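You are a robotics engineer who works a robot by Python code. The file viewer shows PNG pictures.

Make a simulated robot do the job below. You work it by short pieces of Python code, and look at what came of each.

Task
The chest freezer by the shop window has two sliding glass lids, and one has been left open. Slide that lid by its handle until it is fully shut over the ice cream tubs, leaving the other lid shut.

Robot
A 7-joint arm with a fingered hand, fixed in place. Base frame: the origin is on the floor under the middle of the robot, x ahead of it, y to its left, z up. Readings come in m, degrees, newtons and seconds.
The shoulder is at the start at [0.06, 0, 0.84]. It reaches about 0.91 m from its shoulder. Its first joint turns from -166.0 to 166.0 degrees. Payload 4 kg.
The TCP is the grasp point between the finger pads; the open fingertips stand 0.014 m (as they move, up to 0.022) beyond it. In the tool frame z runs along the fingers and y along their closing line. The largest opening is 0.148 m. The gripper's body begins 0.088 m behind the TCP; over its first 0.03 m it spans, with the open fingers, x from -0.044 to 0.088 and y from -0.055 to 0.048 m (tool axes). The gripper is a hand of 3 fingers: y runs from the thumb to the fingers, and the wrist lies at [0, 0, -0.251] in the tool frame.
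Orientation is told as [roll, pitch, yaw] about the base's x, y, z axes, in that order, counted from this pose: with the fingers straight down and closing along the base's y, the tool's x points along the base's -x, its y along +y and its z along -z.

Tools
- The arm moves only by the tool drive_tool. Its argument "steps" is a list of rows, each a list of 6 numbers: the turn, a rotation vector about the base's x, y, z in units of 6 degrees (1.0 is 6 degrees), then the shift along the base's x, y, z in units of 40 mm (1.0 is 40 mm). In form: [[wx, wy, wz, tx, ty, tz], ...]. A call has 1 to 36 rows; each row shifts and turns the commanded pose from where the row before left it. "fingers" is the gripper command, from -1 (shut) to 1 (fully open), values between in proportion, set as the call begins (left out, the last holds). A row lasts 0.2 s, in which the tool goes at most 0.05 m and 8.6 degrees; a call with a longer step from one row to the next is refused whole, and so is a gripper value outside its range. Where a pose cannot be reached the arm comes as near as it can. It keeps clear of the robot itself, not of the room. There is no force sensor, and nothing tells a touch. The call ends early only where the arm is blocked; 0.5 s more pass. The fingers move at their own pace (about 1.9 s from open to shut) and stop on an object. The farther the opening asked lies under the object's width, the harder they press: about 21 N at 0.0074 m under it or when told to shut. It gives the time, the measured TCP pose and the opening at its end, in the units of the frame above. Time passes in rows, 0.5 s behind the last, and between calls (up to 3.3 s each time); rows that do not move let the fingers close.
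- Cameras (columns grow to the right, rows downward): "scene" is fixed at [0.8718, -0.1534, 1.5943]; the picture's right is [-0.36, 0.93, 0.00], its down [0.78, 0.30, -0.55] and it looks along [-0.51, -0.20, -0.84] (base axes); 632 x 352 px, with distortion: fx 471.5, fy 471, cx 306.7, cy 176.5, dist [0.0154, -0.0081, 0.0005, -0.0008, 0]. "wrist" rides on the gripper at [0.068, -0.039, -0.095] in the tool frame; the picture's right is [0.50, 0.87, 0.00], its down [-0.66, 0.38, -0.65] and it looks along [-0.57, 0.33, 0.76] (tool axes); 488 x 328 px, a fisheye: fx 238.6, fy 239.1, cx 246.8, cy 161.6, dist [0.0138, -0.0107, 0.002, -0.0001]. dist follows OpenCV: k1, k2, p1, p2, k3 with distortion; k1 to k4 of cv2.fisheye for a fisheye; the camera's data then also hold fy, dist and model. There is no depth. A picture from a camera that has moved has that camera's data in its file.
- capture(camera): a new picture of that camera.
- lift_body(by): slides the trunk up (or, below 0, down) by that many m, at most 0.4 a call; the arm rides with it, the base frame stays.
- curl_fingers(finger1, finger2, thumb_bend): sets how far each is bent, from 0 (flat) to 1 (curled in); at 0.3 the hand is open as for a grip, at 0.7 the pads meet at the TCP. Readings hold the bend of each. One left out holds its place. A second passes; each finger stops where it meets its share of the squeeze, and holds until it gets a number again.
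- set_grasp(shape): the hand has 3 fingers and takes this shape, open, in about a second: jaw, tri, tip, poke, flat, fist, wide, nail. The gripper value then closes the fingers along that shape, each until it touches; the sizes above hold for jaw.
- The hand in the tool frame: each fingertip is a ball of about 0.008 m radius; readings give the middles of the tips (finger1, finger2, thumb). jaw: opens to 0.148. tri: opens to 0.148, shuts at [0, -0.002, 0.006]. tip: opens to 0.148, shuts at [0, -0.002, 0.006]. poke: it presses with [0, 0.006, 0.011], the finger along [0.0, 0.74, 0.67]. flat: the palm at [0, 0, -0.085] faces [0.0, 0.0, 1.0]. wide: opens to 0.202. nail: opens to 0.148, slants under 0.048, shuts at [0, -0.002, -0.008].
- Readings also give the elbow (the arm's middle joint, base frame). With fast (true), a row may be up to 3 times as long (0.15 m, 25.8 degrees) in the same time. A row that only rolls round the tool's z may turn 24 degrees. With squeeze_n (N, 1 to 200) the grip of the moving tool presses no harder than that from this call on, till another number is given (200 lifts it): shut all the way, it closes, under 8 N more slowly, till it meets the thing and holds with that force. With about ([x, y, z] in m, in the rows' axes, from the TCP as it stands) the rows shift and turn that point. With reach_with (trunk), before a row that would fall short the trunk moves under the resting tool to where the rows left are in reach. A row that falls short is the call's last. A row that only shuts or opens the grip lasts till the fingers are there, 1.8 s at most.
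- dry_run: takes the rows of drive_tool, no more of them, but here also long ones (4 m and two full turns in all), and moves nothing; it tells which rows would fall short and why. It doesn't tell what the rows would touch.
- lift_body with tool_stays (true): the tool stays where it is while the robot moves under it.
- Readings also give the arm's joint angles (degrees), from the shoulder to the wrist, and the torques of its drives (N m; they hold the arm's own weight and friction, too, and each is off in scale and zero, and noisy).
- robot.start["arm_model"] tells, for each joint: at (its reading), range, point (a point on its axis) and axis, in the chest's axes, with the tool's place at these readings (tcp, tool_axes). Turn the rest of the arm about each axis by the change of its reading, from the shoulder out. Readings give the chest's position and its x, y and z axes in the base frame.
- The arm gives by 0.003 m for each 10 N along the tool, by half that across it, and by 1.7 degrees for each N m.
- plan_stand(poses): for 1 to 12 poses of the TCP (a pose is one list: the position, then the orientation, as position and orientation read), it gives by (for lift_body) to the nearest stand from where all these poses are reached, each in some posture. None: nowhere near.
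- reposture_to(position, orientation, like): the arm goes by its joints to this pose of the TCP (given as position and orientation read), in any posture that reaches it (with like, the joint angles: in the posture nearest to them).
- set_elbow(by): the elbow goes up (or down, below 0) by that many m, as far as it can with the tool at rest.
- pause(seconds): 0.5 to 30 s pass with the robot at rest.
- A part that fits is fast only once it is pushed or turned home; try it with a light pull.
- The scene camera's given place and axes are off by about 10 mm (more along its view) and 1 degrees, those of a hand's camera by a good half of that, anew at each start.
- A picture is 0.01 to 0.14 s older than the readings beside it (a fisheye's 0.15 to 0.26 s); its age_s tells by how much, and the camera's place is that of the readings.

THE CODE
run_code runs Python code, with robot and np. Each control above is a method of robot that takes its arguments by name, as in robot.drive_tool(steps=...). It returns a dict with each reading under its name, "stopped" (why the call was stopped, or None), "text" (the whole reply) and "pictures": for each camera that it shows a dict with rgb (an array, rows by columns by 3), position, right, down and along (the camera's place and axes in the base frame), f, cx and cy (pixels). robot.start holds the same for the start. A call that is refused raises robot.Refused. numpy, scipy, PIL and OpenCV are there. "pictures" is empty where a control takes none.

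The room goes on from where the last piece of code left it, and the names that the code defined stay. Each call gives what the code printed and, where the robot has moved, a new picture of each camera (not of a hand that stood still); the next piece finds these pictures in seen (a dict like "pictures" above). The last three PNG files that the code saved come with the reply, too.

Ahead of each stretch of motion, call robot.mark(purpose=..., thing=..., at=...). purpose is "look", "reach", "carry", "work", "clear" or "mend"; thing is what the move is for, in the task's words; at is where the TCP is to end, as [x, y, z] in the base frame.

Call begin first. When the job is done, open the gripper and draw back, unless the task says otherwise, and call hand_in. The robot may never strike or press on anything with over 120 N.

Request:
begin()

```text
The code runs in /workdir/runs/start0.
clock: 0.0
position: [0.4609, -0.0812, 1.0382]
orientation: [0.0, -0.1, -0.1]
finger_gap: 0.1479
shape: jaw
bend: [0.3, 0.3, 0.3]
fingertips: [[0.0717, 0.0413, 0.0058], [-0.0708, 0.0409, 0.0056], [-0.0001, -0.0822, 0.005]]
joint angles: [12.8, 12.8, 1.8, 60.3, -0.4, 106.9, -101.2]
joint torques: [0.52, -12.17, 0.06, -7.02, -0.01, -0.06, 0.02]
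elbow: [0.1682, -0.0232, 1.1579]
trunk travel left (down, up): [-0.275, 0.315]
chest position: [0.0003, 0.0004, 0.8393]
chest axes: [[1.0, -0.0002, 0.0], [0.0002, 1.0, 0.0], [0.0, 0.0, 1.0]]
at 0 s; pictures: scene, wrist
```

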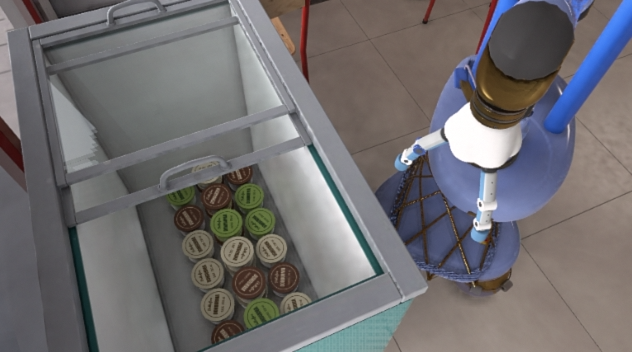

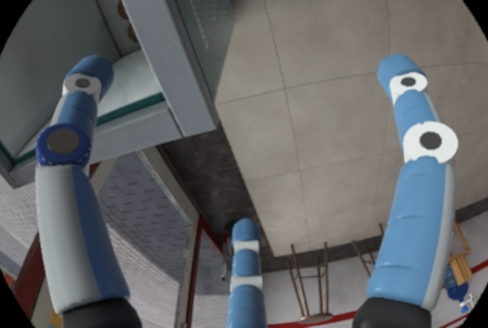

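```python
import numpy as np, cv2
from PIL import Image
s=robot.start
for k,v in s.items():
    if k!='pictures': print(k, v)
for c,p in s['pictures'].items():
    print(c,{k:v for k,v in p.items() if k!='rgb'}, p['rgb'].shape)
Image.fromarray(s['pictures']['scene']['rgb']).resize((632*3,352*3),Image.BICUBIC).save('scene0.png')
Image.fromarray(s['pictures']['wrist']['rgb']).resize((488*3,328*3),Image.BICUBIC).save('wrist0.png')
```

```text
stopped None
text clock: 0.0
position: [0.4609, -0.0812, 1.0382]
orientation: [0.0, -0.1, -0.1]
finger_gap: 0.1479
shape: jaw
bend: [0.3, 0.3, 0.3]
fingertips: [[0.0717, 0.0413, 0.0058], [-0.0708, 0.0409, 0.0056], [-0.0001, -0.0822, 0.005]]
joint angles: [12.8, 12.8, 1.8, 60.3, -0.4, 106.9, -101.2]
joint torques: [0.52, -12.17, 0.06, -7.02, -0.01, -0.06, 0.02]
elbow: [0.1682, -0.0232, 1.1579]
trunk travel left (down, up): [-0.275, 0.315]
chest position: [0.0003, 0.0004, 0.8393]
chest axes: [[1.0, -0.0002, 0.0], [0.0002, 1.0, 0.0], [0.0, 0.0, 1.0]]
clock 0.0
position [0.4609, -0.0812, 1.0382]
orientation [0.0, -0.1, -0.1]
finger_gap 0.1479
shape jaw
bend [0.3, 0.3, 0.3]
fingertips [[0.0717, 0.0413, 0.0058], [-0.0708, 0.0409, 0.0056], [-0.0001, -0.0822, 0.005]]
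joint angles [12.8, 12.8, 1.8, 60.3, -0.4, 106.9, -101.2]
joint torques [0.52, -12.17, 0.06, -7.02, -0.01, -0.06, 0.02]
elbow [0.1682, -0.0232, 1.1579]
trunk travel left (down, up) [-0.275, 0.315]
chest position [0.0003, 0.0004, 0.8393]
chest axes [[1.0, -0.0002, 0.0], [0.0002, 1.0, 0.0], [0.0, 0.0, 1.0]]
arm_model {'at': [12.84, 12.81, 1.85, 60.27, -0.44, 106.93, -101.15], 'range': [[-164.0, 164.0], [-84.0, 118.0], [-147.0, 147.0], [2.0, 147.0], [-164.0, 164.0], [-115.0, 115.0], [-172.0, 172.0]], 'point': [[0.06, 0.0, -0.1617], [0.06, 0.0, 0.0002], [0.0818, -0.005, 0.0987], [0.1677, -0.0234, 0.3203], [0.2543, -0.0408, 0.3854], [0.4607, -0.0815, 0.4494], [0.4607, -0.0815, 0.3794]], 'axis': [[0.0, 0.0, -1.0], [0.2222, 0.975, 0.0001], [0.2161, -0.0493, 0.9751], [0.1915, 0.9815, 0.0072], [0.9386, -0.1852, 0.2912], [0.1936, 0.9811, -0.0001], [0.0, -0.0001, -1.0]], 'slides': [False, False, False, False, False, False, False], 'tcp': [0.4607, -0.0815, 0.1988], 'tool_axes': [[-1.0, 0.0002, 0.0], [0.0002, 1.0, -0.0001], [0.0, -0.0001, -1.0]]}
scene {'position': array([ 0.8718, -0.1534,  1.5943]), 'right': array([-0.3612,  0.9325,  0.    ]), 'down': array([ 0.7806,  0.3024, -0.5471]), 'along': array([-0.5101, -0.1976, -0.8371]), 'f': 471.5, 'cx': 306.7, 'cy': 176.5, 'fy': 471.0, 'dist': array([ 0.0154, -0.0081,  0.0005, -0.0008,  0.    ]), 'model': 'radial', 'age_s': 0.074} (352, 632, 3)
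wrist {'position': array([ 0.3943, -0.1209,  1.1327]), 'right': array([-5.002e-01,  8.658e-01,  2.000e-04]), 'down': array([0.6556, 0.3786, 0.6534]), 'along': array([ 0.5657,  0.327 , -0.7571]), 'f': 238.6, 'cx': 246.8, 'cy': 161.6, 'fy': 239.1, 'dist': array([ 0.0138, -0.0107,  0.002 , -0.0001]), 'model': 'fisheye', 'age_s': 0.183} (328, 488, 3)
at 0 s; pictures: scene0.png, wrist0.png
```

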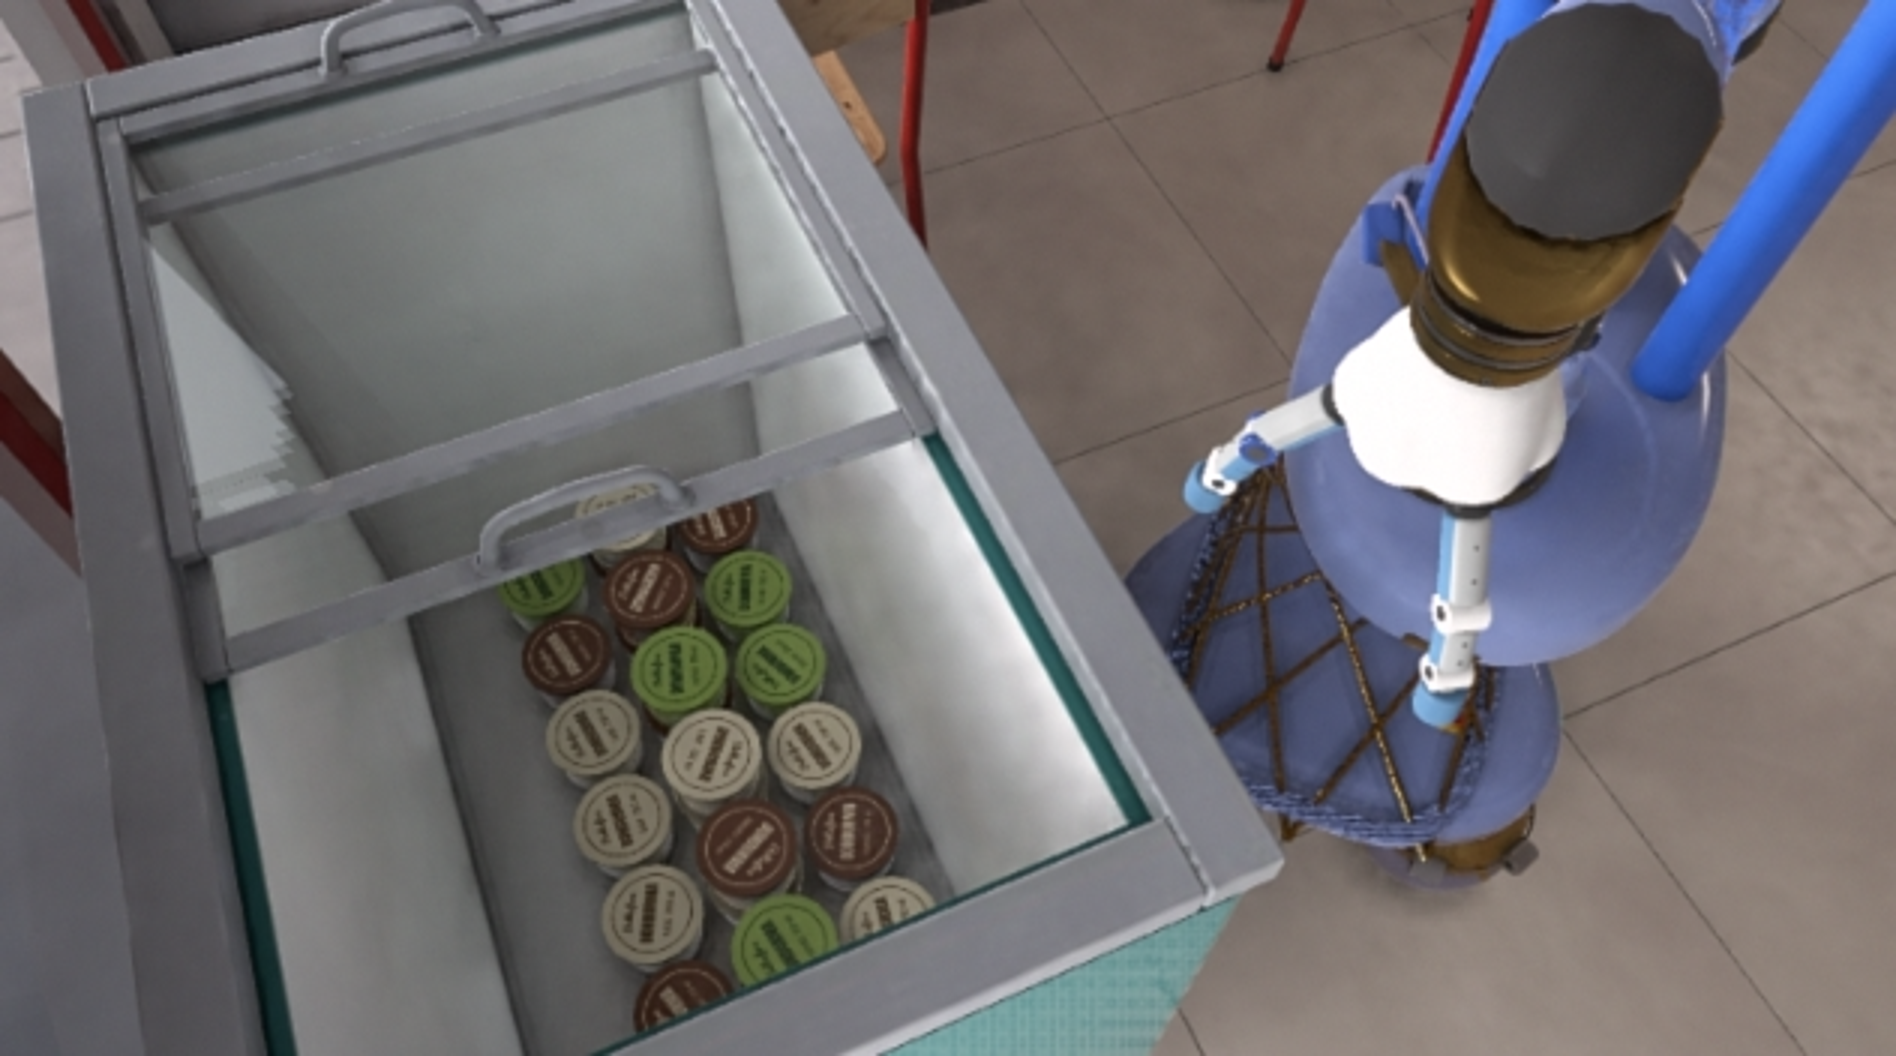

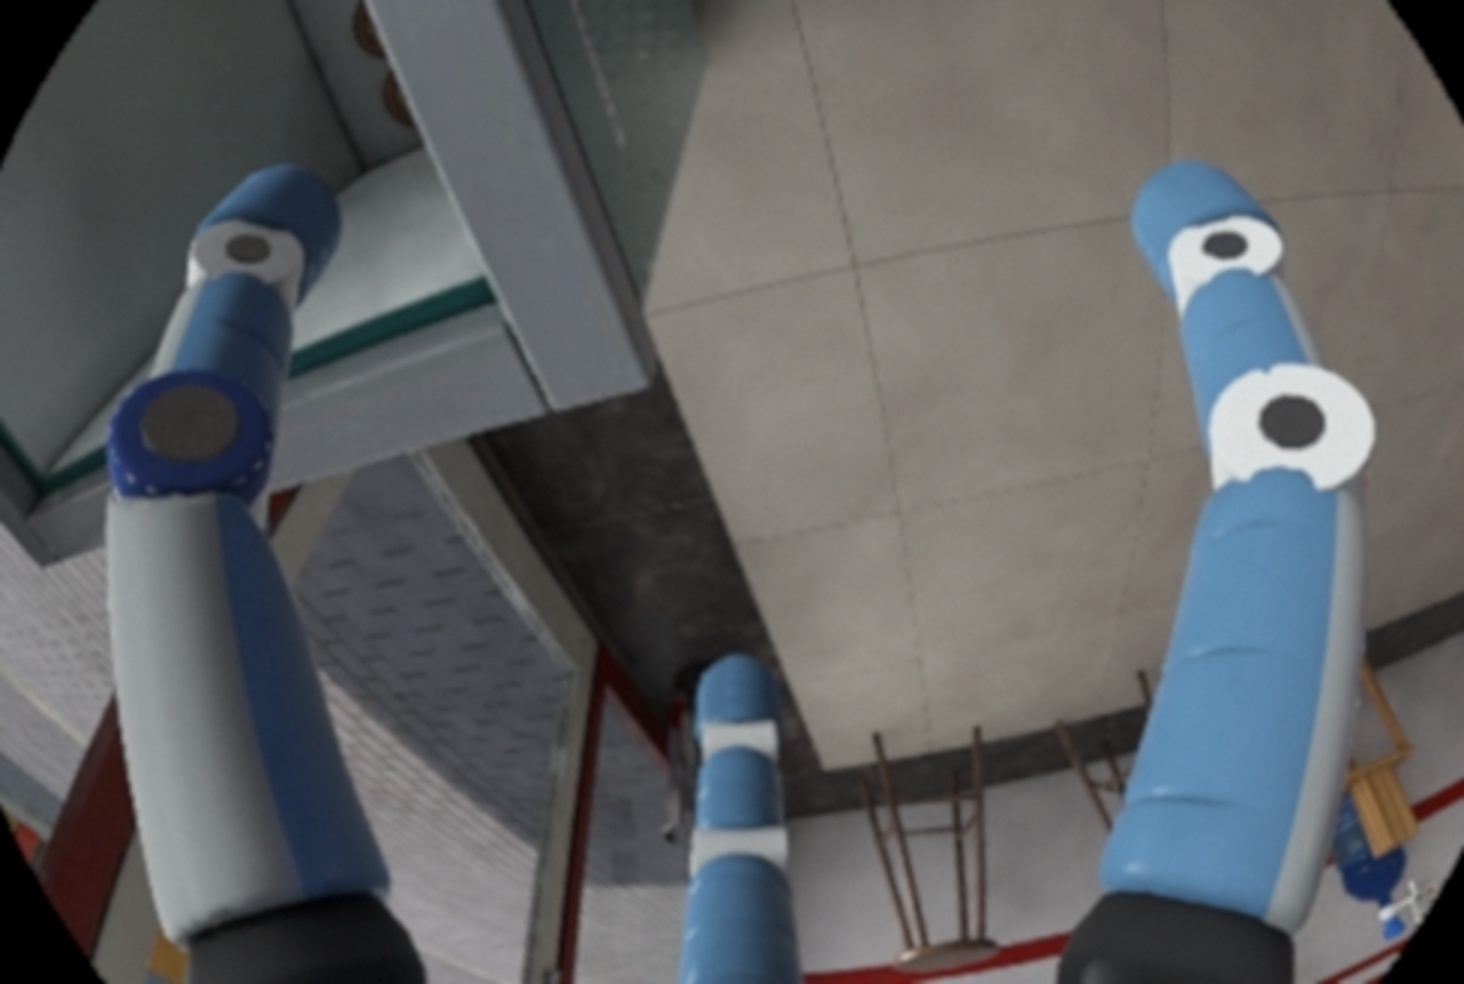

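```python
def Kof(p): return np.array([[p['f'],0,p['cx']],[0,p['fy'],p['cy']],[0,0,1.]])
def Rof(p): return np.stack([p['right'],p['down'],p['along']],1)
def ray(p,uv):
    uv=np.array(uv,float).reshape(-1,1,2)
    if p['model']=='fisheye': n=cv2.fisheye.undistortPoints(uv,Kof(p),np.array(p['dist'],float))
    else: n=cv2.undistortPoints(uv,Kof(p),np.array(p['dist'],float))
    n=n.reshape(-1,2); d=np.c_[n,np.ones(len(n))]@Rof(p).T
    d/=np.linalg.norm(d,axis=1)[:,None]
    return d[0] if len(d)==1 else d
def proj(p,X):
    X=(np.array(X,float).reshape(-1,3)-p['position'])@Rof(p)
    if p['model']=='fisheye': u,_=cv2.fisheye.projectPoints(X.reshape(-1,1,3),np.zeros(3),np.zeros(3),Kof(p),np.array(p['dist'],float))
    else: u,_=cv2.projectPoints(X,np.zeros(3),np.zeros(3),Kof(p),np.array(p['dist'],float))
    return u.reshape(-1,2)
def onz(p,uv,z):
    d=ray(p,uv); return p['position']+d*(z-p['position'][2])/d[2]
def tri(obs):
    A=np.zeros((3,3));b=np.zeros(3);L=[]
    for p,uv in obs:
        d=ray(p,uv);M=np.eye(3)-np.outer(d,d);A+=M;b+=M@p['position'];L.append((M,p['position']))
    X=np.linalg.solve(A,b)
    return X,[float(np.linalg.norm(M@(X-o))) for M,o in L]
def crop(p,box,k,name,grid=10):
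    im=Image.fromarray(p['rgb']).crop(box).resize(((box[2]-box[0])*k,(box[3]-box[1])*k),Image.BICUBIC)
    a=np.array(im)
    for x in range((box[0]//grid+1)*grid,box[2],grid):
        X=int((x-box[0]+.5)*k); cv2.line(a,(X,0),(X,8),(255,255,0),1); cv2.putText(a,str(x),(X-12,20),0,0.4,(255,255,0),1)
    for y in range((box[1]//grid+1)*grid,box[3],grid):
        Y=int((y-box[1]+.5)*k); cv2.line(a,(0,Y),(8,Y),(255,255,0),1); cv2.putText(a,str(y),(10,Y+4),0,0.4,(255,255,0),1)
    Image.fromarray(a).save(name)
S0=s['pictures']['scene'];W0=s['pictures']['wrist']
f3=lambda x,y:((x+.5)/3-.5,(y+.5)/3-.5)
np.set_printoptions(precision=4,suppress=True)
print(tri([(S0,f3(1283,860)),(W0,f3(648,383))]))
print(tri([(S0,f3(1213,893)),(W0,f3(552,410))]))
print(tri([(S0,f3(1165,815)),(W0,f3(503,318))]))
crop(S0,(140,130,260,210),12,'a.png')
crop(S0,(340,230,450,330),10,'b.png')
crop(W0,(130,70,240,160),10,'c.png')
```

```text
(array([ 0.5576, -0.0716,  0.8736]), [0.0012586797627725285, 0.001258679762772521])
(array([ 0.5894, -0.1029,  0.8767]), [0.002373429437695762, 0.002373429437695724])
(array([ 0.5565, -0.138 ,  0.876 ]), [0.0027913050950890833, 0.00279130509508913])
at 0 s; pictures: a.png, b.png, c.png
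```

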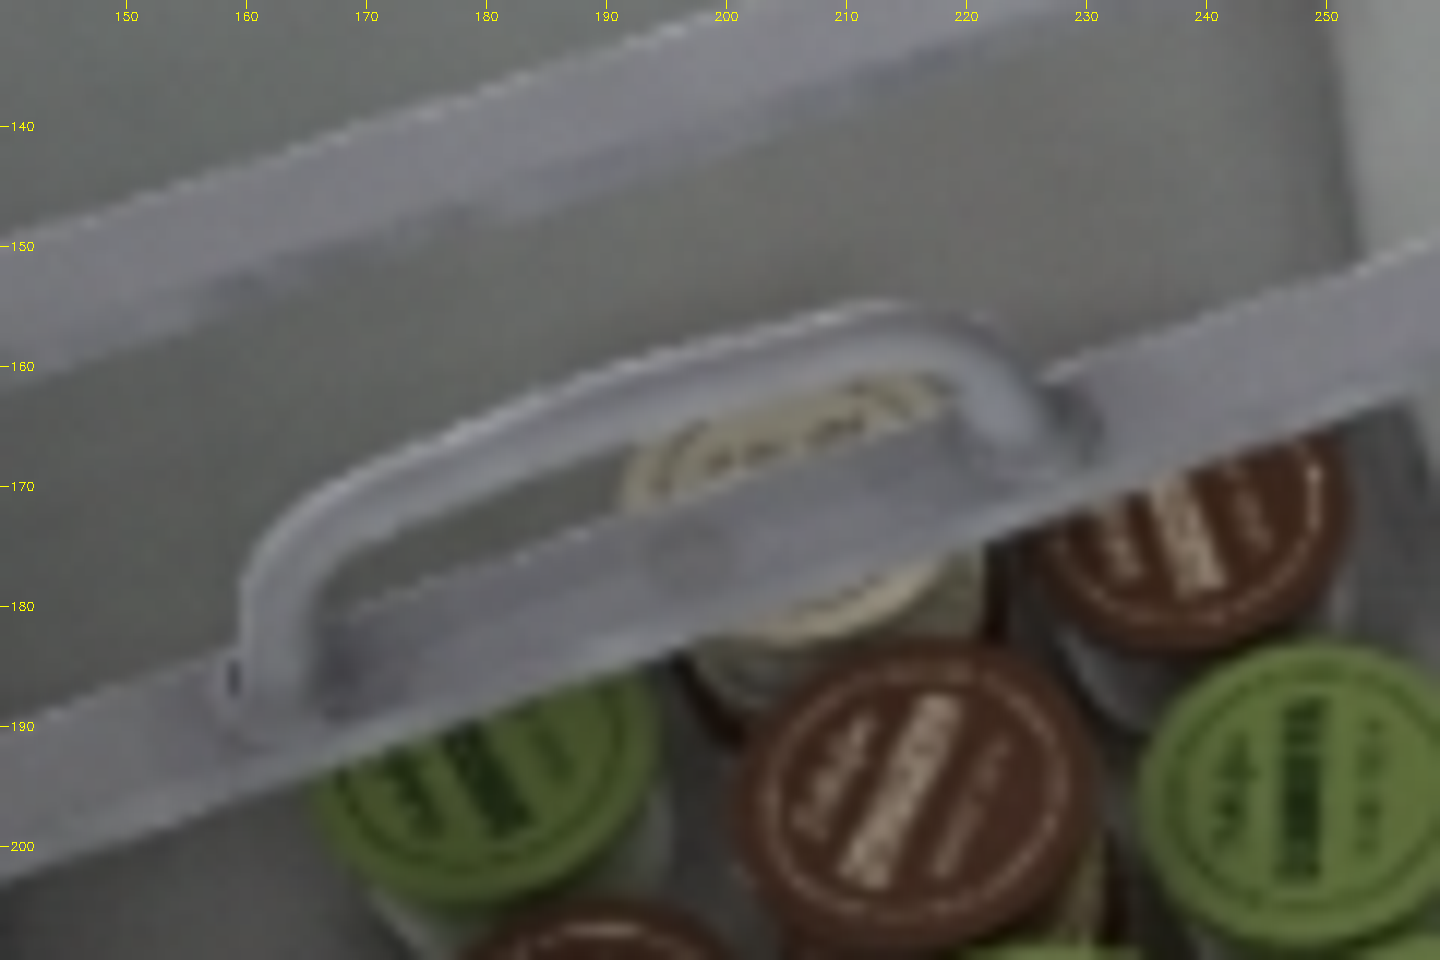

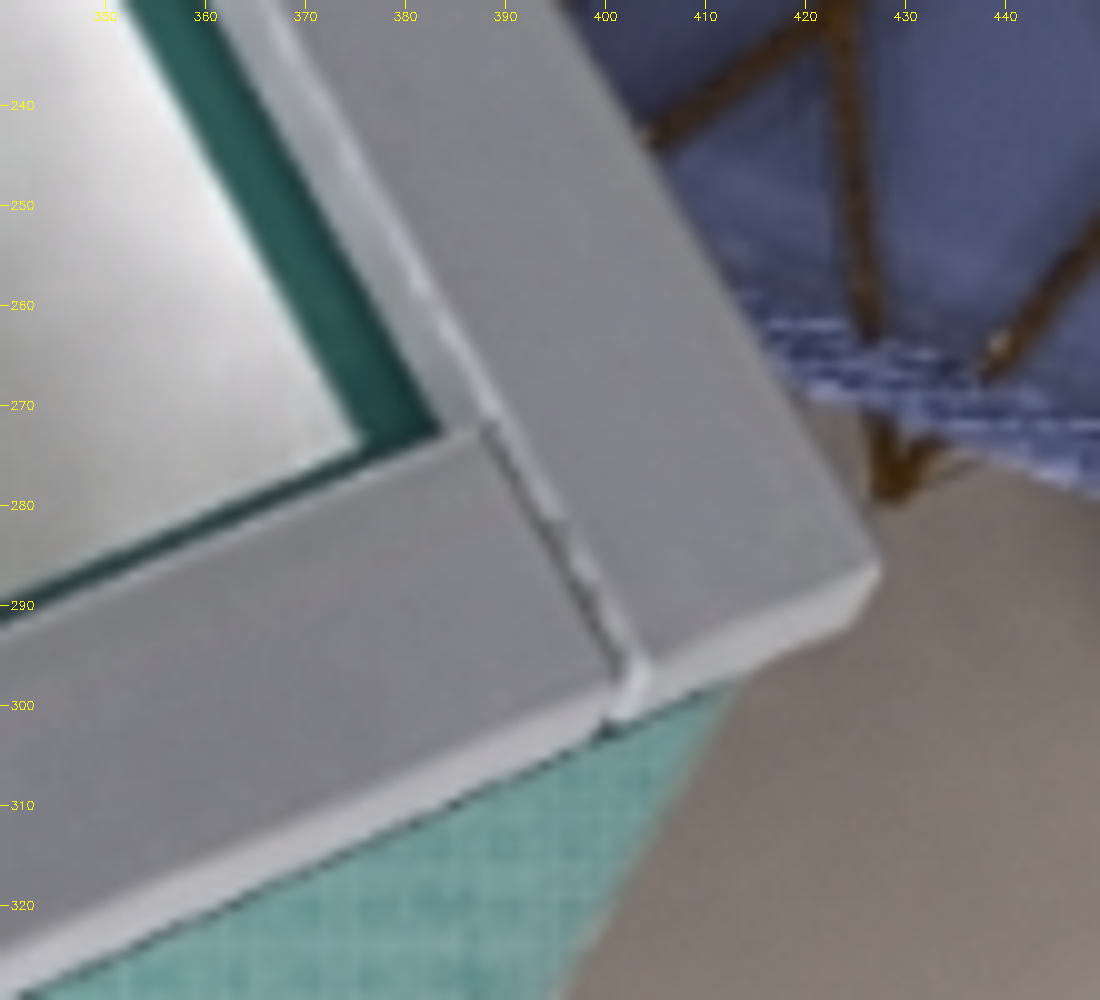

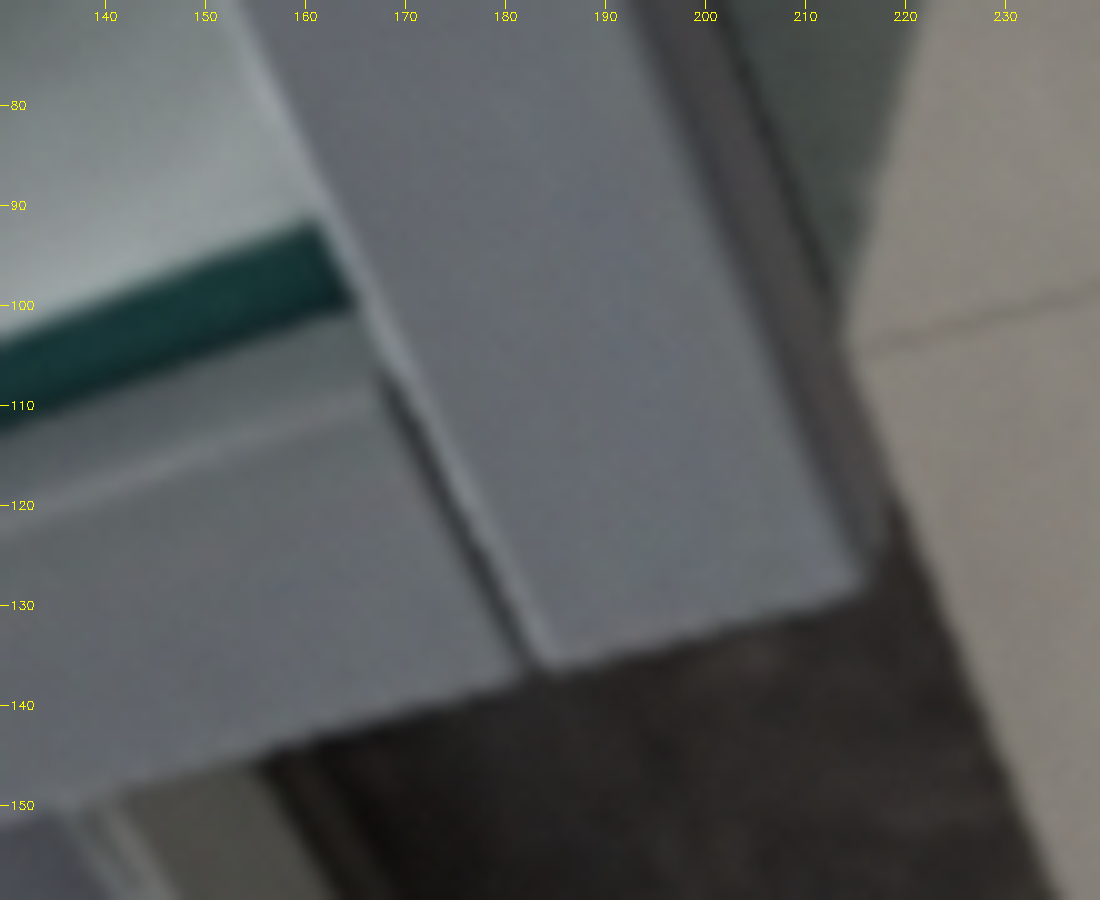

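```python
from scipy.spatial.transform import Rotation as Rot
R0=np.diag([-1.,1,-1])
def Rtool(o): return Rot.from_euler('xyz',o,degrees=True).as_matrix()@R0
tips=np.array(s['position'])+np.array(s['fingertips'])@Rtool(s['orientation']).T
print(tips, proj(S0,tips), proj(W0,tips))
z=0.875
for n,uv in dict(c_near=(427.5,286.3),seam=(402,297.5),inner=(388,272),far_l=f3(24,95),seam_far=f3(88,80),inner_far=f3(95,120),rim_r_far=f3(775,0),rim_l_near=f3(140,1040),inner_l=f3(250,1040),inner_near=f3(610,1052),outer_near=f3(850,1052),hl=(162.5,187.5),hr=(225,165.5),lidl=f3(228,668),lidr=f3(915,432),upl=f3(200,545),upr=f3(865,335),h2l=f3(332,75),h2r=f3(488,35)).items():
    print(n,onz(S0,uv,z))
def ortho(p,z,x0,x1,y0,y1,res,name):
    xs=np.arange(x0,x1,res);ys=np.arange(y1,y0,-res)
    X,Y=np.meshgrid(xs,ys);P=np.c_[X.ravel(),Y.ravel(),np.full(X.size,z)]
    uv=proj(p,P).reshape(*X.shape,2).astype(np.float32)
    a=cv2.remap(p['rgb'],uv[...,0],uv[...,1],cv2.INTER_CUBIC)
    for x in np.arange(np.ceil(x0*10)/10,x1,.1):
        c=int((x-x0)/res);cv2.line(a,(c,0),(c,12),(255,255,0),1);cv2.putText(a,'%.1f'%x,(c+2,24),0,.45,(255,255,0),1)
    for y in np.arange(np.ceil(y0*10)/10,y1,.1):
        r=int((y1-y)/res);cv2.line(a,(0,r),(12,r),(255,255,0),1);cv2.putText(a,'%.1f'%y,(14,r+4),0,.45,(255,255,0),1)
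    Image.fromarray(a).save(name);return a
ortho(S0,z,-0.3,0.9,-1.2,0.05,0.001,'a.png');
```

```text
[[ 0.3893 -0.0398  1.0323]
 [ 0.5318 -0.0404  1.0327]
 [ 0.4609 -0.1634  1.0332]] [[497.3006 152.8816]
 [480.1077 234.2411]
 [402.9815 164.877 ]] [[392.9924  84.6655]
 [247.9453 233.0025]
 [103.9132  85.0905]]
c_near [ 0.5579 -0.0703  0.875 ]
seam [ 0.5901 -0.1032  0.875 ]
inner [ 0.5575 -0.1349  0.875 ]
far_l [ 0.311  -1.0964  0.875 ]
seam_far [ 0.2796 -1.0631  0.875 ]
inner_far [ 0.3144 -1.0287  0.875 ]
rim_r_far [ 0.0007 -0.6165  0.875 ]
rim_l_near [ 0.8492 -0.5717  0.875 ]
inner_l [ 0.83   -0.5216  0.875 ]
inner_near [ 0.7721 -0.3548  0.875 ]
outer_near [ 0.73   -0.2455  0.875 ]
hl [ 0.5487 -0.5556  0.875 ]
hr [ 0.4653 -0.4729  0.875 ]
lidl [ 0.663 -0.657  0.875]
lidr [ 0.365  -0.3539  0.875 ]
upl [ 0.5995 -0.7234  0.875 ]
upr [ 0.3014 -0.4145  0.875 ]
h2l [ 0.2072 -0.8945  0.875 ]
h2r [ 0.1223 -0.8082  0.875 ]
at 0 s; pictures: a.png
```

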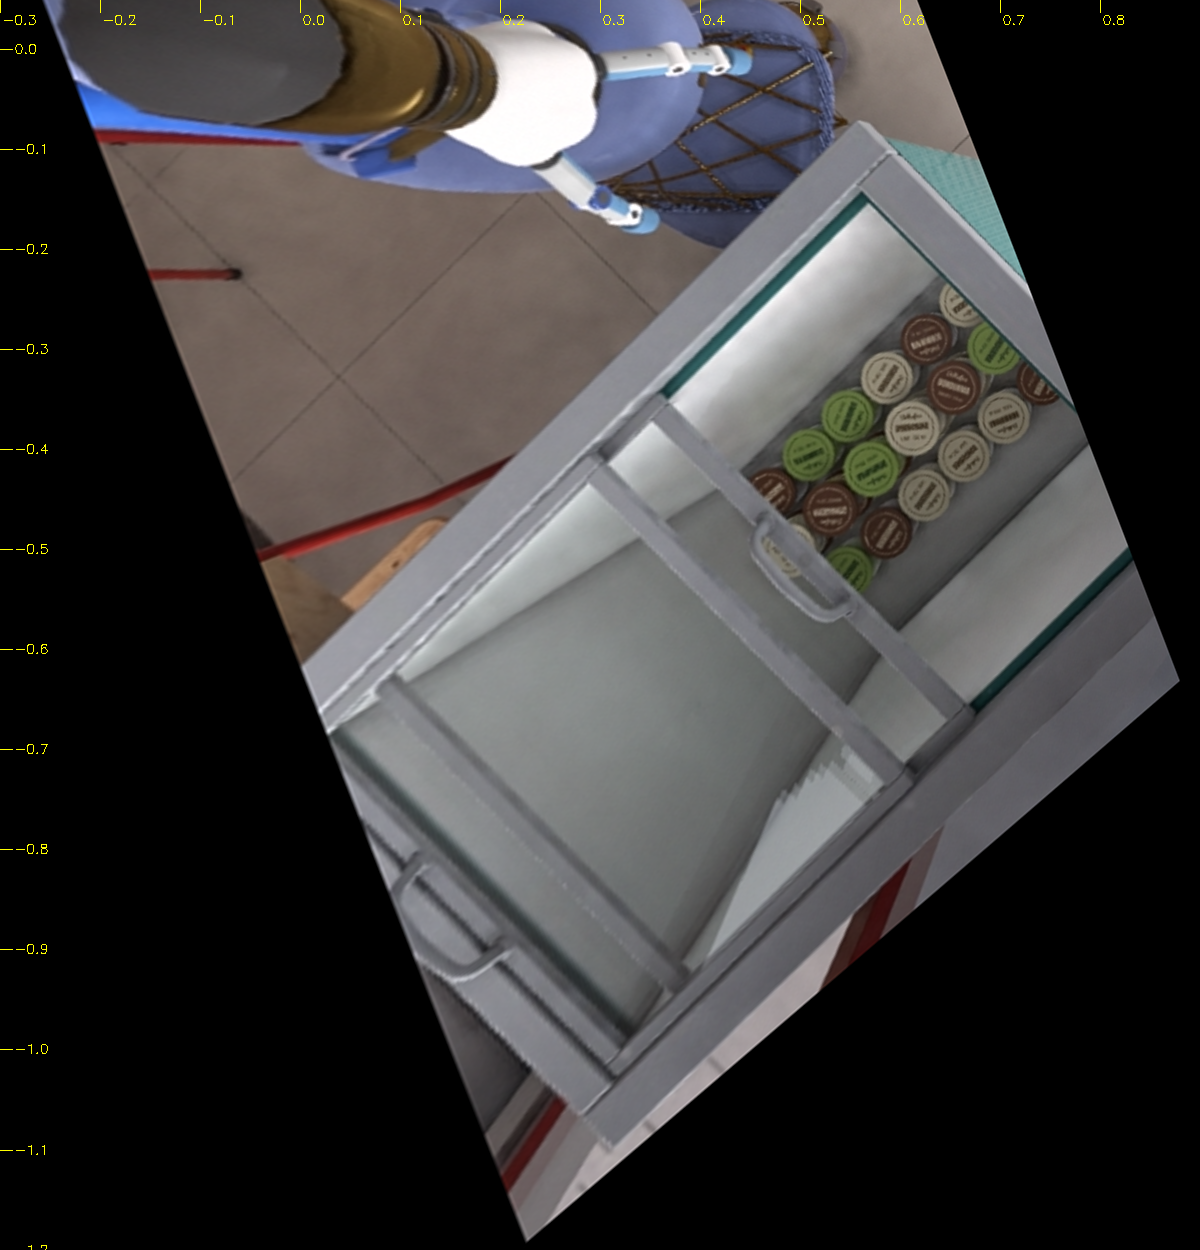

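```python
a=np.radians(44.5);u=np.array([np.cos(a),np.sin(a),0]);v=np.array([np.sin(a),-np.cos(a),0]);ez=np.array([0,0,1.])
def Rgrip(t,tu=0):
    zt=-ez*np.cos(np.radians(t))+v*np.sin(np.radians(t)); yt=u.copy()
    R=np.stack([np.cross(yt,zt),yt,zt],1)
    return Rot.from_rotvec(v*np.radians(tu)).as_matrix()@R
def eul(R): return Rot.from_matrix(R@R0.T).as_euler('xyz',degrees=True)
# handle height from the scene picture: bar lies above the line of its feet
for zl in (0.875,0.865,0.855):
    A=onz(S0,(162.5,187.5),zl);B=onz(S0,(225,165.5),zl);M=(A+B)/2
    d=ray(S0,(192.5,162.7));t=((M-S0['position'])@u)/(d@u);P=S0['position']+t*d
    print(zl,M,np.linalg.norm(A-B),P,P[2]-zl)
H=np.array([0.502,-0.519,0.90])
for t in (10,15,20,25,30):
    R=Rgrip(t);o=eul(R)
    poses=[list(H-0.1*R[:,2])+list(o)]+[list(H+k*u)+list(o) for k in (0,0.15,0.31)]+[list(H+0.31*u-0.1*R[:,2])+list(o)]
    r=robot.plan_stand(poses=[[float(x) for x in p] for p in poses]);print(t,o,r['text'])
```

```text
0.875 [ 0.507  -0.5142  0.875 ] 0.11743590180564874 [ 0.5034 -0.5105  0.9155] 0.04051195655462947
0.865 [ 0.502  -0.5192  0.865 ] 0.11906854328772361 [ 0.4983 -0.5155  0.9061] 0.04107517018669715
0.855 [ 0.4969 -0.5242  0.855 ] 0.12070118476979859 [ 0.4932 -0.5205  0.8966] 0.041638383818764946
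10 [  0.  -10.  -45.5] by: None
15 [  0.  -15.  -45.5] by: None
20 [  0.  -20.  -45.5] by: None
25 [ -0.  -25.  -45.5] by: None
30 [  0.  -30.  -45.5] by: 0.3
at 0 s; pictures: scene, wrist
```

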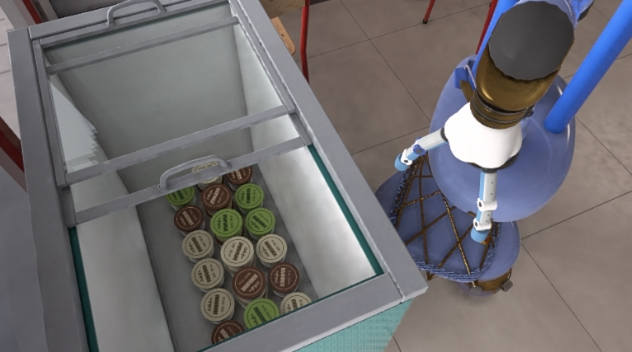

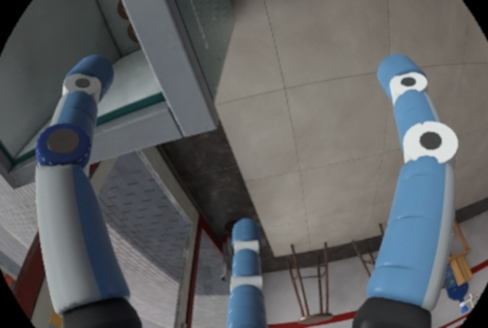

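```python
from scipy.optimize import least_squares
am=s['arm_model'];q0=np.array(am['at']);PT=np.array(am['point']);AX=np.array(am['axis']);RG=np.array(am['range'])
def fk(q,h=0.8393,pts=False):
    R=np.eye(3);t=np.zeros(3);L=[]
    for i in range(7):
        L.append(R@PT[i]+t+[0,0,h])
        Ri=Rot.from_rotvec(AX[i]/np.linalg.norm(AX[i])*np.radians(q[i]-q0[i])).as_matrix()
        t=R@(PT[i]-Ri@PT[i])+t;R=R@Ri
    P=R@np.array(am['tcp'])+t+[0,0,h];Rt=R@np.array(am['tool_axes']).T
    return (P,Rt,L) if pts else (P,Rt)
def ik(P,R,h,qi):
    f=lambda q:np.r_[(fk(q,h)[0]-P)*100,Rot.from_matrix(fk(q,h)[1]@R.T).as_rotvec()*30,(q-qi)*0.001]
    r=least_squares(f,np.clip(qi,RG[:,0]+.1,RG[:,1]-.1),bounds=(RG[:,0],RG[:,1]));return r.x,np.linalg.norm(r.fun[:6])
for j4 in (2,10,20,30,40,60):
    q=q0.copy();q[3]=j4;L=fk(q,pts=True)[2];print(j4,np.linalg.norm(L[5]-L[1]))
H=np.array([0.498,-0.5155,0.90])
for t,tu in ((30,0),(35,0),(40,0),(25,15),(25,-15),(30,-10),(30,-15),(30,-20),(25,-20)):
    R=Rgrip(t,tu);o=eul(R)
    poses=[list(H-0.1*R[:,2])+list(o)]+[list(H+k*u)+list(o) for k in (0,0.15,0.31)]+[list(H+0.31*u-0.1*R[:,2])+list(o)]
    r=robot.plan_stand(poses=[[float(x) for x in p] for p in poses])
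    W=[np.array(p[:3])-0.251*R[:,2] for p in poses]
    print(t,tu,R[:,2],o,r['text'],[round(float(np.linalg.norm(w-[0.06,0,0.84+0.25])),3) for w in W],W[1][2])
```

```text
2 0.661093444955346
10 0.6637758718801656
20 0.6625830560285938
30 0.6563495760945598
40 0.6451229302510991
60 0.6080697570630885
30 0 [ 0.3505 -0.3566 -0.866 ] [  0.  -30.  -45.5] by: 0.3 [0.514, 0.552, 0.559, 0.609, 0.575] 1.1173723763498942
35 0 [ 0.402  -0.4091 -0.8192] [ -0.  -35.  -45.5] by: 0.3 [0.486, 0.533, 0.54, 0.592, 0.549] 1.105607163116537
40 0 [ 0.4505 -0.4585 -0.766 ] [  0.  -40.  -45.5] by: 0.2 [0.459, 0.516, 0.523, 0.576, 0.525] 1.0922771552228636
25 15 [ 0.4635 -0.137  -0.8754] [ 16.4703 -24.0929 -52.3817] by: 0.3 [0.555, 0.579, 0.571, 0.604, 0.568] 1.1197319506144638
25 -15 [ 0.1289 -0.4658 -0.8754] [-16.4703 -24.0929 -38.6183] by: None [0.54, 0.569, 0.591, 0.653, 0.639] 1.1197319506144638
30 -10 [ 0.2432 -0.462  -0.8529] [-11.5084 -29.4987 -39.7749] by: 0.3 [0.511, 0.55, 0.567, 0.626, 0.6] 1.1140700015200633
30 -15 [ 0.1906 -0.5137 -0.8365] [-17.1921 -28.8791 -37.0012] by: None [0.511, 0.55, 0.572, 0.635, 0.613] 1.10996559223819
30 -20 [ 0.1392 -0.5642 -0.8138] [-22.7959 -28.0243 -34.3298] by: None [0.511, 0.55, 0.577, 0.644, 0.626] 1.1042632180186929
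25 -20 [ 0.0751 -0.5187 -0.8517] [-21.8802 -23.399  -36.4384] by: None [0.541, 0.57, 0.597, 0.662, 0.652] 1.1137643356494258
at 0 s; pictures: scene, wrist
```

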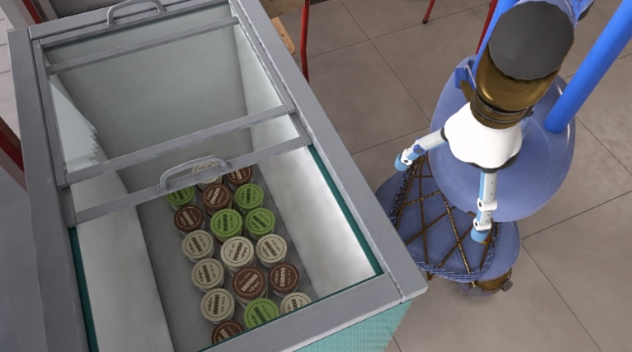

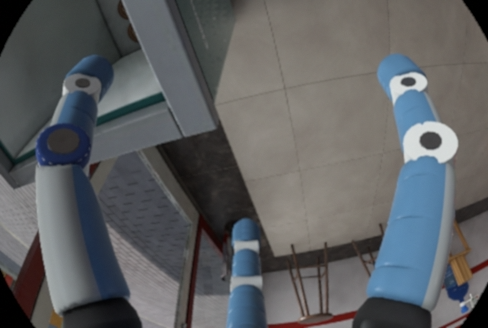

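```python
def rows_from(Ps,Rs):
    out=[]
    for i in range(1,len(Ps)):
        w=Rot.from_matrix(Rs[i]@Rs[i-1].T).as_rotvec(degrees=True)/6
        out.append([float(x) for x in np.r_[w,(Ps[i]-Ps[i-1])/0.04]])
    return out
def prof(n,ramp=3):
    w=np.minimum(np.minimum(np.arange(n)+.5,n-np.arange(n)-.5)/ramp,1);return np.r_[0,np.cumsum(w)/w.sum()]
def line(P0,Ra,P1,Rb,n,ramp=3):
    ss=prof(n,ramp);w=Rot.from_matrix(Rb@Ra.T).as_rotvec()
    return rows_from([P0+(P1-P0)*x for x in ss],[Rot.from_rotvec(w*x).as_matrix()@Ra for x in ss])
RG_=Rgrip(30)
H=np.array([0.498,-0.5155,0.906])
PRE=H+0.008*u-0.085*RG_[:,2]
q=q0.copy()
for P in [PRE,H,H+.15*u,H+.30*u,H+.3*u-.1*RG_[:,2]]:
    q,e=ik(P,RG_,1.04,q);print(q,e,fk(q,1.04,True)[2][3])
robot.mark(purpose='reach',thing='handle of the open lid',at=[float(x) for x in PRE])
r=robot.lift_body(by=0.2,tool_stays=True);print(r['text'])
rows=line(np.array(r['position']),Rtool(r['orientation']),PRE,RG_,13)
d=robot.dry_run(steps=rows);print(d['text'])
```

```text
[  43.3181   31.1019   -9.7096   86.1416   13.3928   33.7671 -104.0268] 0.0003575230532567417 [ 0.2046 -0.1449  1.3098]
[  45.9419   43.3425   -7.4194   78.37     15.1022   29.2862 -105.7687] 4.5319462707865415e-05 [ 0.2355 -0.1882  1.2601]
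[ 25.0863  45.3581 -16.4698  76.1192  11.4663  30.4413 -86.6243] 0.00014388791539908215 [ 0.2947 -0.1214  1.2518]
[ 10.0492  54.9294 -22.6764  59.3063   8.4819  40.5075 -68.6228] 0.00018096402896889527 [ 0.3478 -0.0654  1.206 ]
[  4.3214  41.2671 -25.3498  69.4503   5.5722  44.4977 -67.382 ] 7.492542689063702e-05 [ 0.3049 -0.0342  1.2714]
clock: 3.5
position: [0.4621, -0.0807, 1.0373]
orientation: [0.0, -0.1, -0.1]
finger_gap: 0.1479
shape: jaw
bend: [0.3, 0.3, 0.3]
fingertips: [[0.0717, 0.0413, 0.0058], [-0.0708, 0.0409, 0.0056], [-0.0001, -0.0822, 0.005]]
joint angles: [12.4, 9.7, 1.1, 100.3, -0.2, 70.0, -101.3]
joint torques: [0.27, -12.42, -0.01, -8.01, -0.07, 0.07, 0.01]
elbow: [0.1501, -0.019, 1.3625]
trunk travel left (down, up): [-0.475, 0.115]
chest position: [-0.0006, 0.0001, 1.0395]
chest axes: [[1.0, 0.0, -0.0001], [0.0, 1.0, -0.0001], [0.0001, 0.0001, 1.0]]
every row is in reach
fingertips at the last pose, as now bent (base frame): [[0.461, -0.41, 0.94], [0.547, -0.497, 1.011], [0.416, -0.54, 0.975]]
at 3 s; pictures: scene, wrist
```

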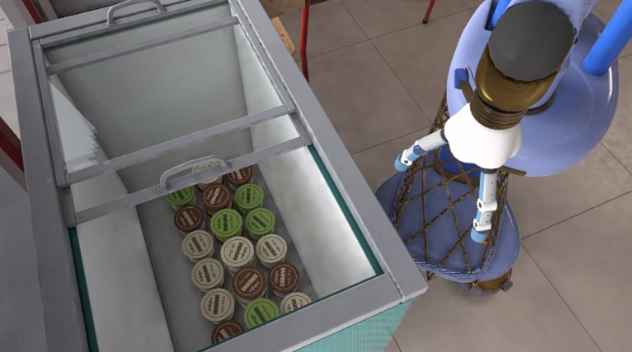

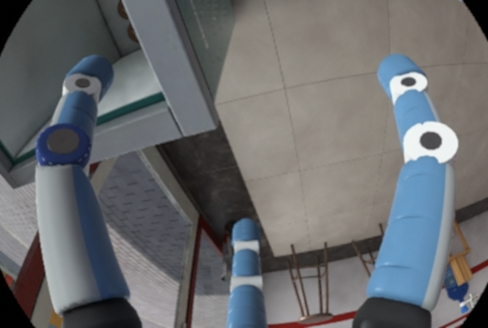

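```python
r=robot.drive_tool(steps=rows,fingers=-0.15);print(r['text'])
S1=r['pictures'].get('scene');W1=r['pictures'].get('wrist');r1=r
print(r['pictures'].keys())
```

```text
clock: 6.5
position: [0.4718, -0.4804, 0.9806]
orientation: [0.1, -30.2, -45.6]
finger_gap: 0.0626
shape: jaw
bend: [0.53, 0.53, 0.53]
fingertips: [[0.0337, 0.0187, 0.0063], [-0.0343, 0.0191, 0.0053], [-0.0003, -0.0385, 0.0054]]
joint angles: [42.2, 31.0, -11.7, 86.1, 15.5, 34.2, -105.6]
joint torques: [0.26, -18.12, -0.59, -7.42, 0.03, -0.68, -0.08]
elbow: [0.2053, -0.1435, 1.31]
joints allow a turn about the tool's z of: [310.0, -120.0]
trunk travel left (down, up): [-0.475, 0.115]
chest position: [-0.0007, -0.0, 1.0394]
chest axes: [[1.0, 0.0, 0.0], [0.0, 1.0, 0.0], [0.0, 0.0, 1.0]]
dict_keys([])
at 6 s; pictures: scene, wrist
```

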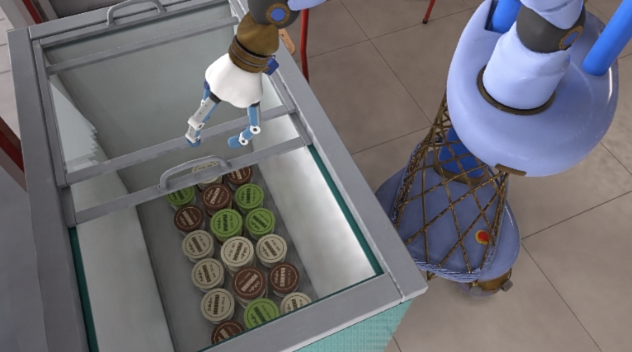

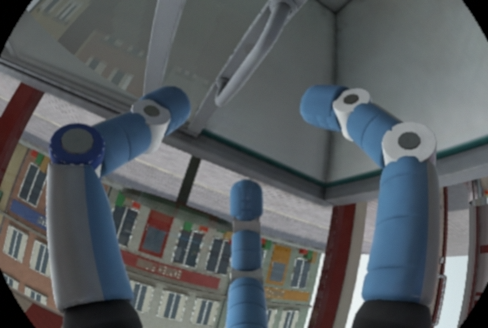

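```python
S1=seen['scene'];W1=seen['wrist']
print({k:v for k,v in W1.items() if k!='rgb'})
crop(W1,(180,0,330,140),8,'a.png')
crop(S1,(150,80,290,200),9,'b.png')
tips=np.array(r1['position'])+np.array(r1['fingertips'])@Rtool(r1['orientation']).T
print(tips, proj(S1,tips), proj(W1,tips))
print(proj(W1,[H,H+0.06*v-0.04*ez,H-0.06*v-0.04*ez]))
```

```text
{'position': array([ 0.3716, -0.4327,  1.0281]), 'right': array([ 0.3161,  0.9154, -0.2492]), 'down': array([0.4352, 0.0934, 0.8954]), 'along': array([ 0.843 , -0.3916, -0.3689]), 'f': 238.6, 'cx': 246.8, 'cy': 161.6, 'fy': 239.1, 'dist': array([ 0.0138, -0.0107,  0.002 , -0.0001]), 'model': 'fisheye', 'age_s': 0.181}
[[ 0.467  -0.4488  0.9582]
 [ 0.508  -0.4901  0.9933]
 [ 0.4464 -0.5095  0.976 ]] [[230.2329 142.6288]
 [192.5314 140.9459]
 [202.0522 117.0602]] [[313.9128 115.4792]
 [245.6281 197.6941]
 [177.9885 118.0836]]
[[240.0238  83.7535]
 [227.2454  84.8166]
 [288.8678   6.2335]]
at 6 s; pictures: a.png, b.png
```

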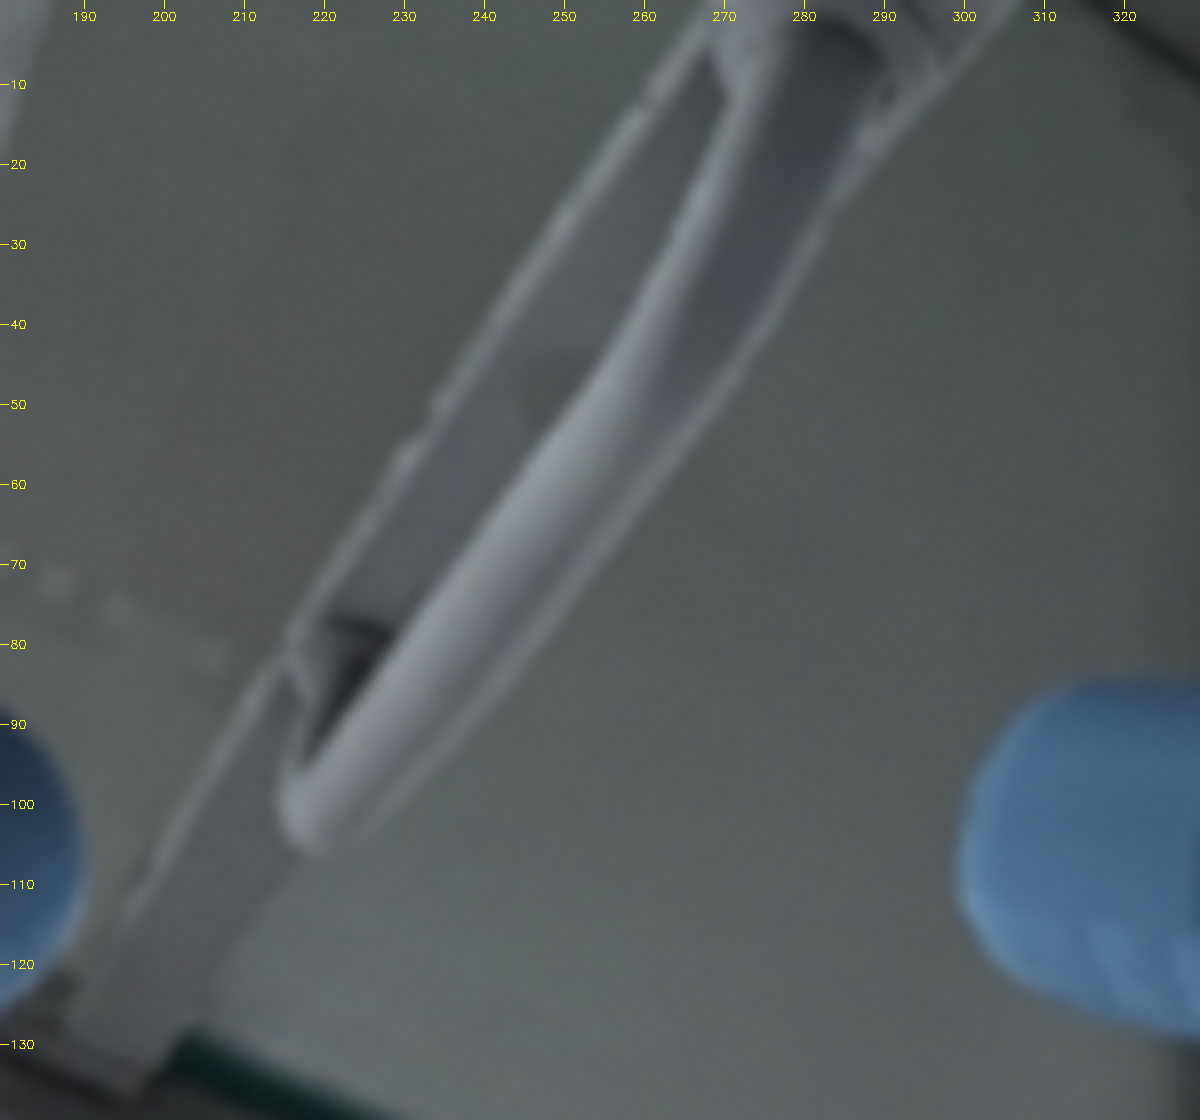

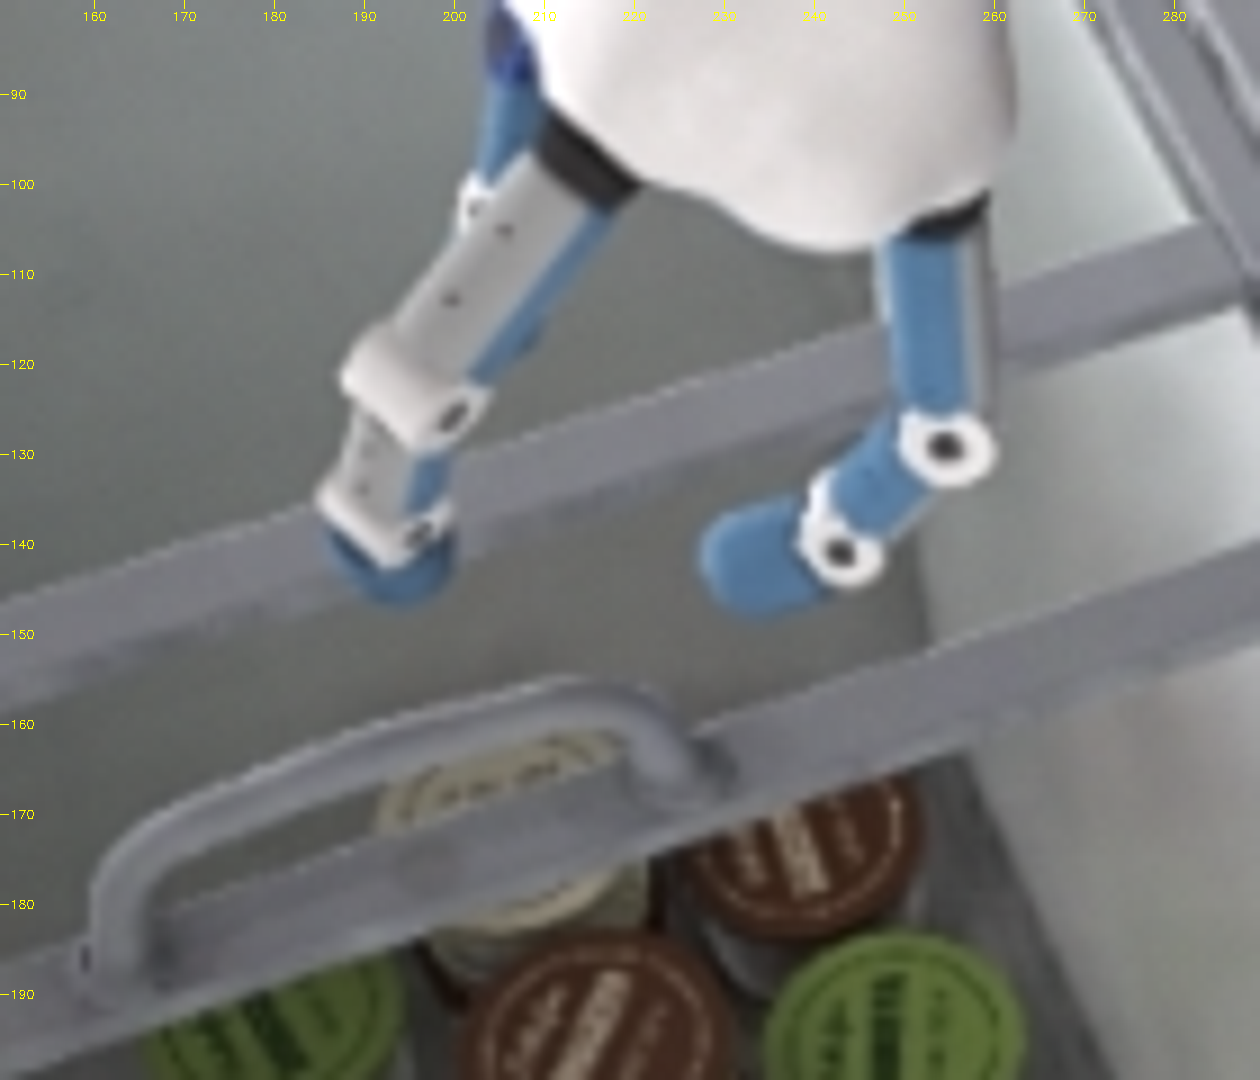

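```python
def uvz(P): P=np.array(P);return np.array([P@u,P@v,P[2]])
sb=np.array([(162.5,180),(165,174.5),(170,171.3),(180,166.7),(192.5,162.4),(203,159.4),(212,157.3),(218,158),(222,161.5)])
from scipy.interpolate import interp1d
sbd=interp1d(np.arange(len(sb)),sb,axis=0)(np.linspace(0,len(sb)-1,200))
wb=[(268,39),(256,57.5),(243.5,74.5),(232,88),(223,98)]
def shifted(p,dp): q=dict(p);q['position']=p['position']+dp;return q
for name,W,S in (('raw',W1,S1),('corr',shifted(W1,0.0035*W1['down']),shifted(S1,-0.002*S1['right']))):
    print(name)
    for w in wb:
        res=[tri([(W,w),(S,x)]) for x in sbd];i=int(np.argmin([e[1][0] for e in res]));print(w,sbd[i],uvz(res[i][0]),res[i][1][0])
    for w,x in (((223,82),(162.5,187.5)),((281,3),(225,165.5))):
        X,e=tri([(W,w),(S,x)]);print('foot',uvz(X),e)
print(uvz(H),uvz(r1['position']))
# lid's leading edge, far corner; freezer's inner far corner
for w,x in (((201,130),f3(208,683)),):
    X,e=tri([(W1,w),(S1,x)]);print(uvz(X),e)
crop(W1,(130,80,400,240),5,'a.png',20)
crop(S1,(40,160,130,250),10,'b.png')
crop(S1,(260,90,350,180),10,'c.png')
```

```text
raw
(268, 39) [217.005  157.8839] [-0.0082  0.6731  0.8935] 8.494806726023985e-05
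(256, 57.5) [208.6533 158.0809] [-0.0081  0.6875  0.9011] 9.889937247724599e-05
(243.5, 74.5) [197.3543 161.0131] [-0.008   0.7079  0.9034] 6.121555513615184e-05
(232, 88) [185.2136 164.9065] [-0.0085  0.7301  0.9032] 1.0582180376377906e-05
(223, 98) [172.5126 170.1442] [-0.0088  0.7538  0.9002] 4.6274572333091555e-05
foot [-0.0101  0.7827  0.8595] [0.0010082787410873196, 0.0010082787410876173]
foot [-0.011   0.6621  0.8588] [0.00010821791977120737, 0.00010821791977108895]
corr
(268, 39) [217.2462 157.9121] [-0.0068  0.6746  0.896 ] 6.383078390140309e-05
(256, 57.5) [209.0151 157.9965] [-0.0068  0.6888  0.9038] 4.357282389883624e-05
(243.5, 74.5) [197.7764 160.8925] [-0.0066  0.7091  0.9062] 4.736583886325451e-05
(232, 88) [185.7161 164.7337] [-0.0071  0.731   0.9062] 6.280911566281879e-05
(223, 98) [172.9146 169.9593] [-0.0074  0.7547  0.9032] 7.230460148407052e-05
foot [-0.0088  0.7842  0.8622] [0.0008651170526235345, 0.0008651170526236386]
foot [-0.0098  0.6638  0.8611] [0.0005514590754920862, 0.0005514590754922532]
[-0.0061  0.7167  0.906 ] [-0.0002  0.6733  0.9806]
[0.0033 0.9513 0.8483] [0.0036316151595227122, 0.00363161515952254]
at 6 s; pictures: a.png, b.png, c.png
```

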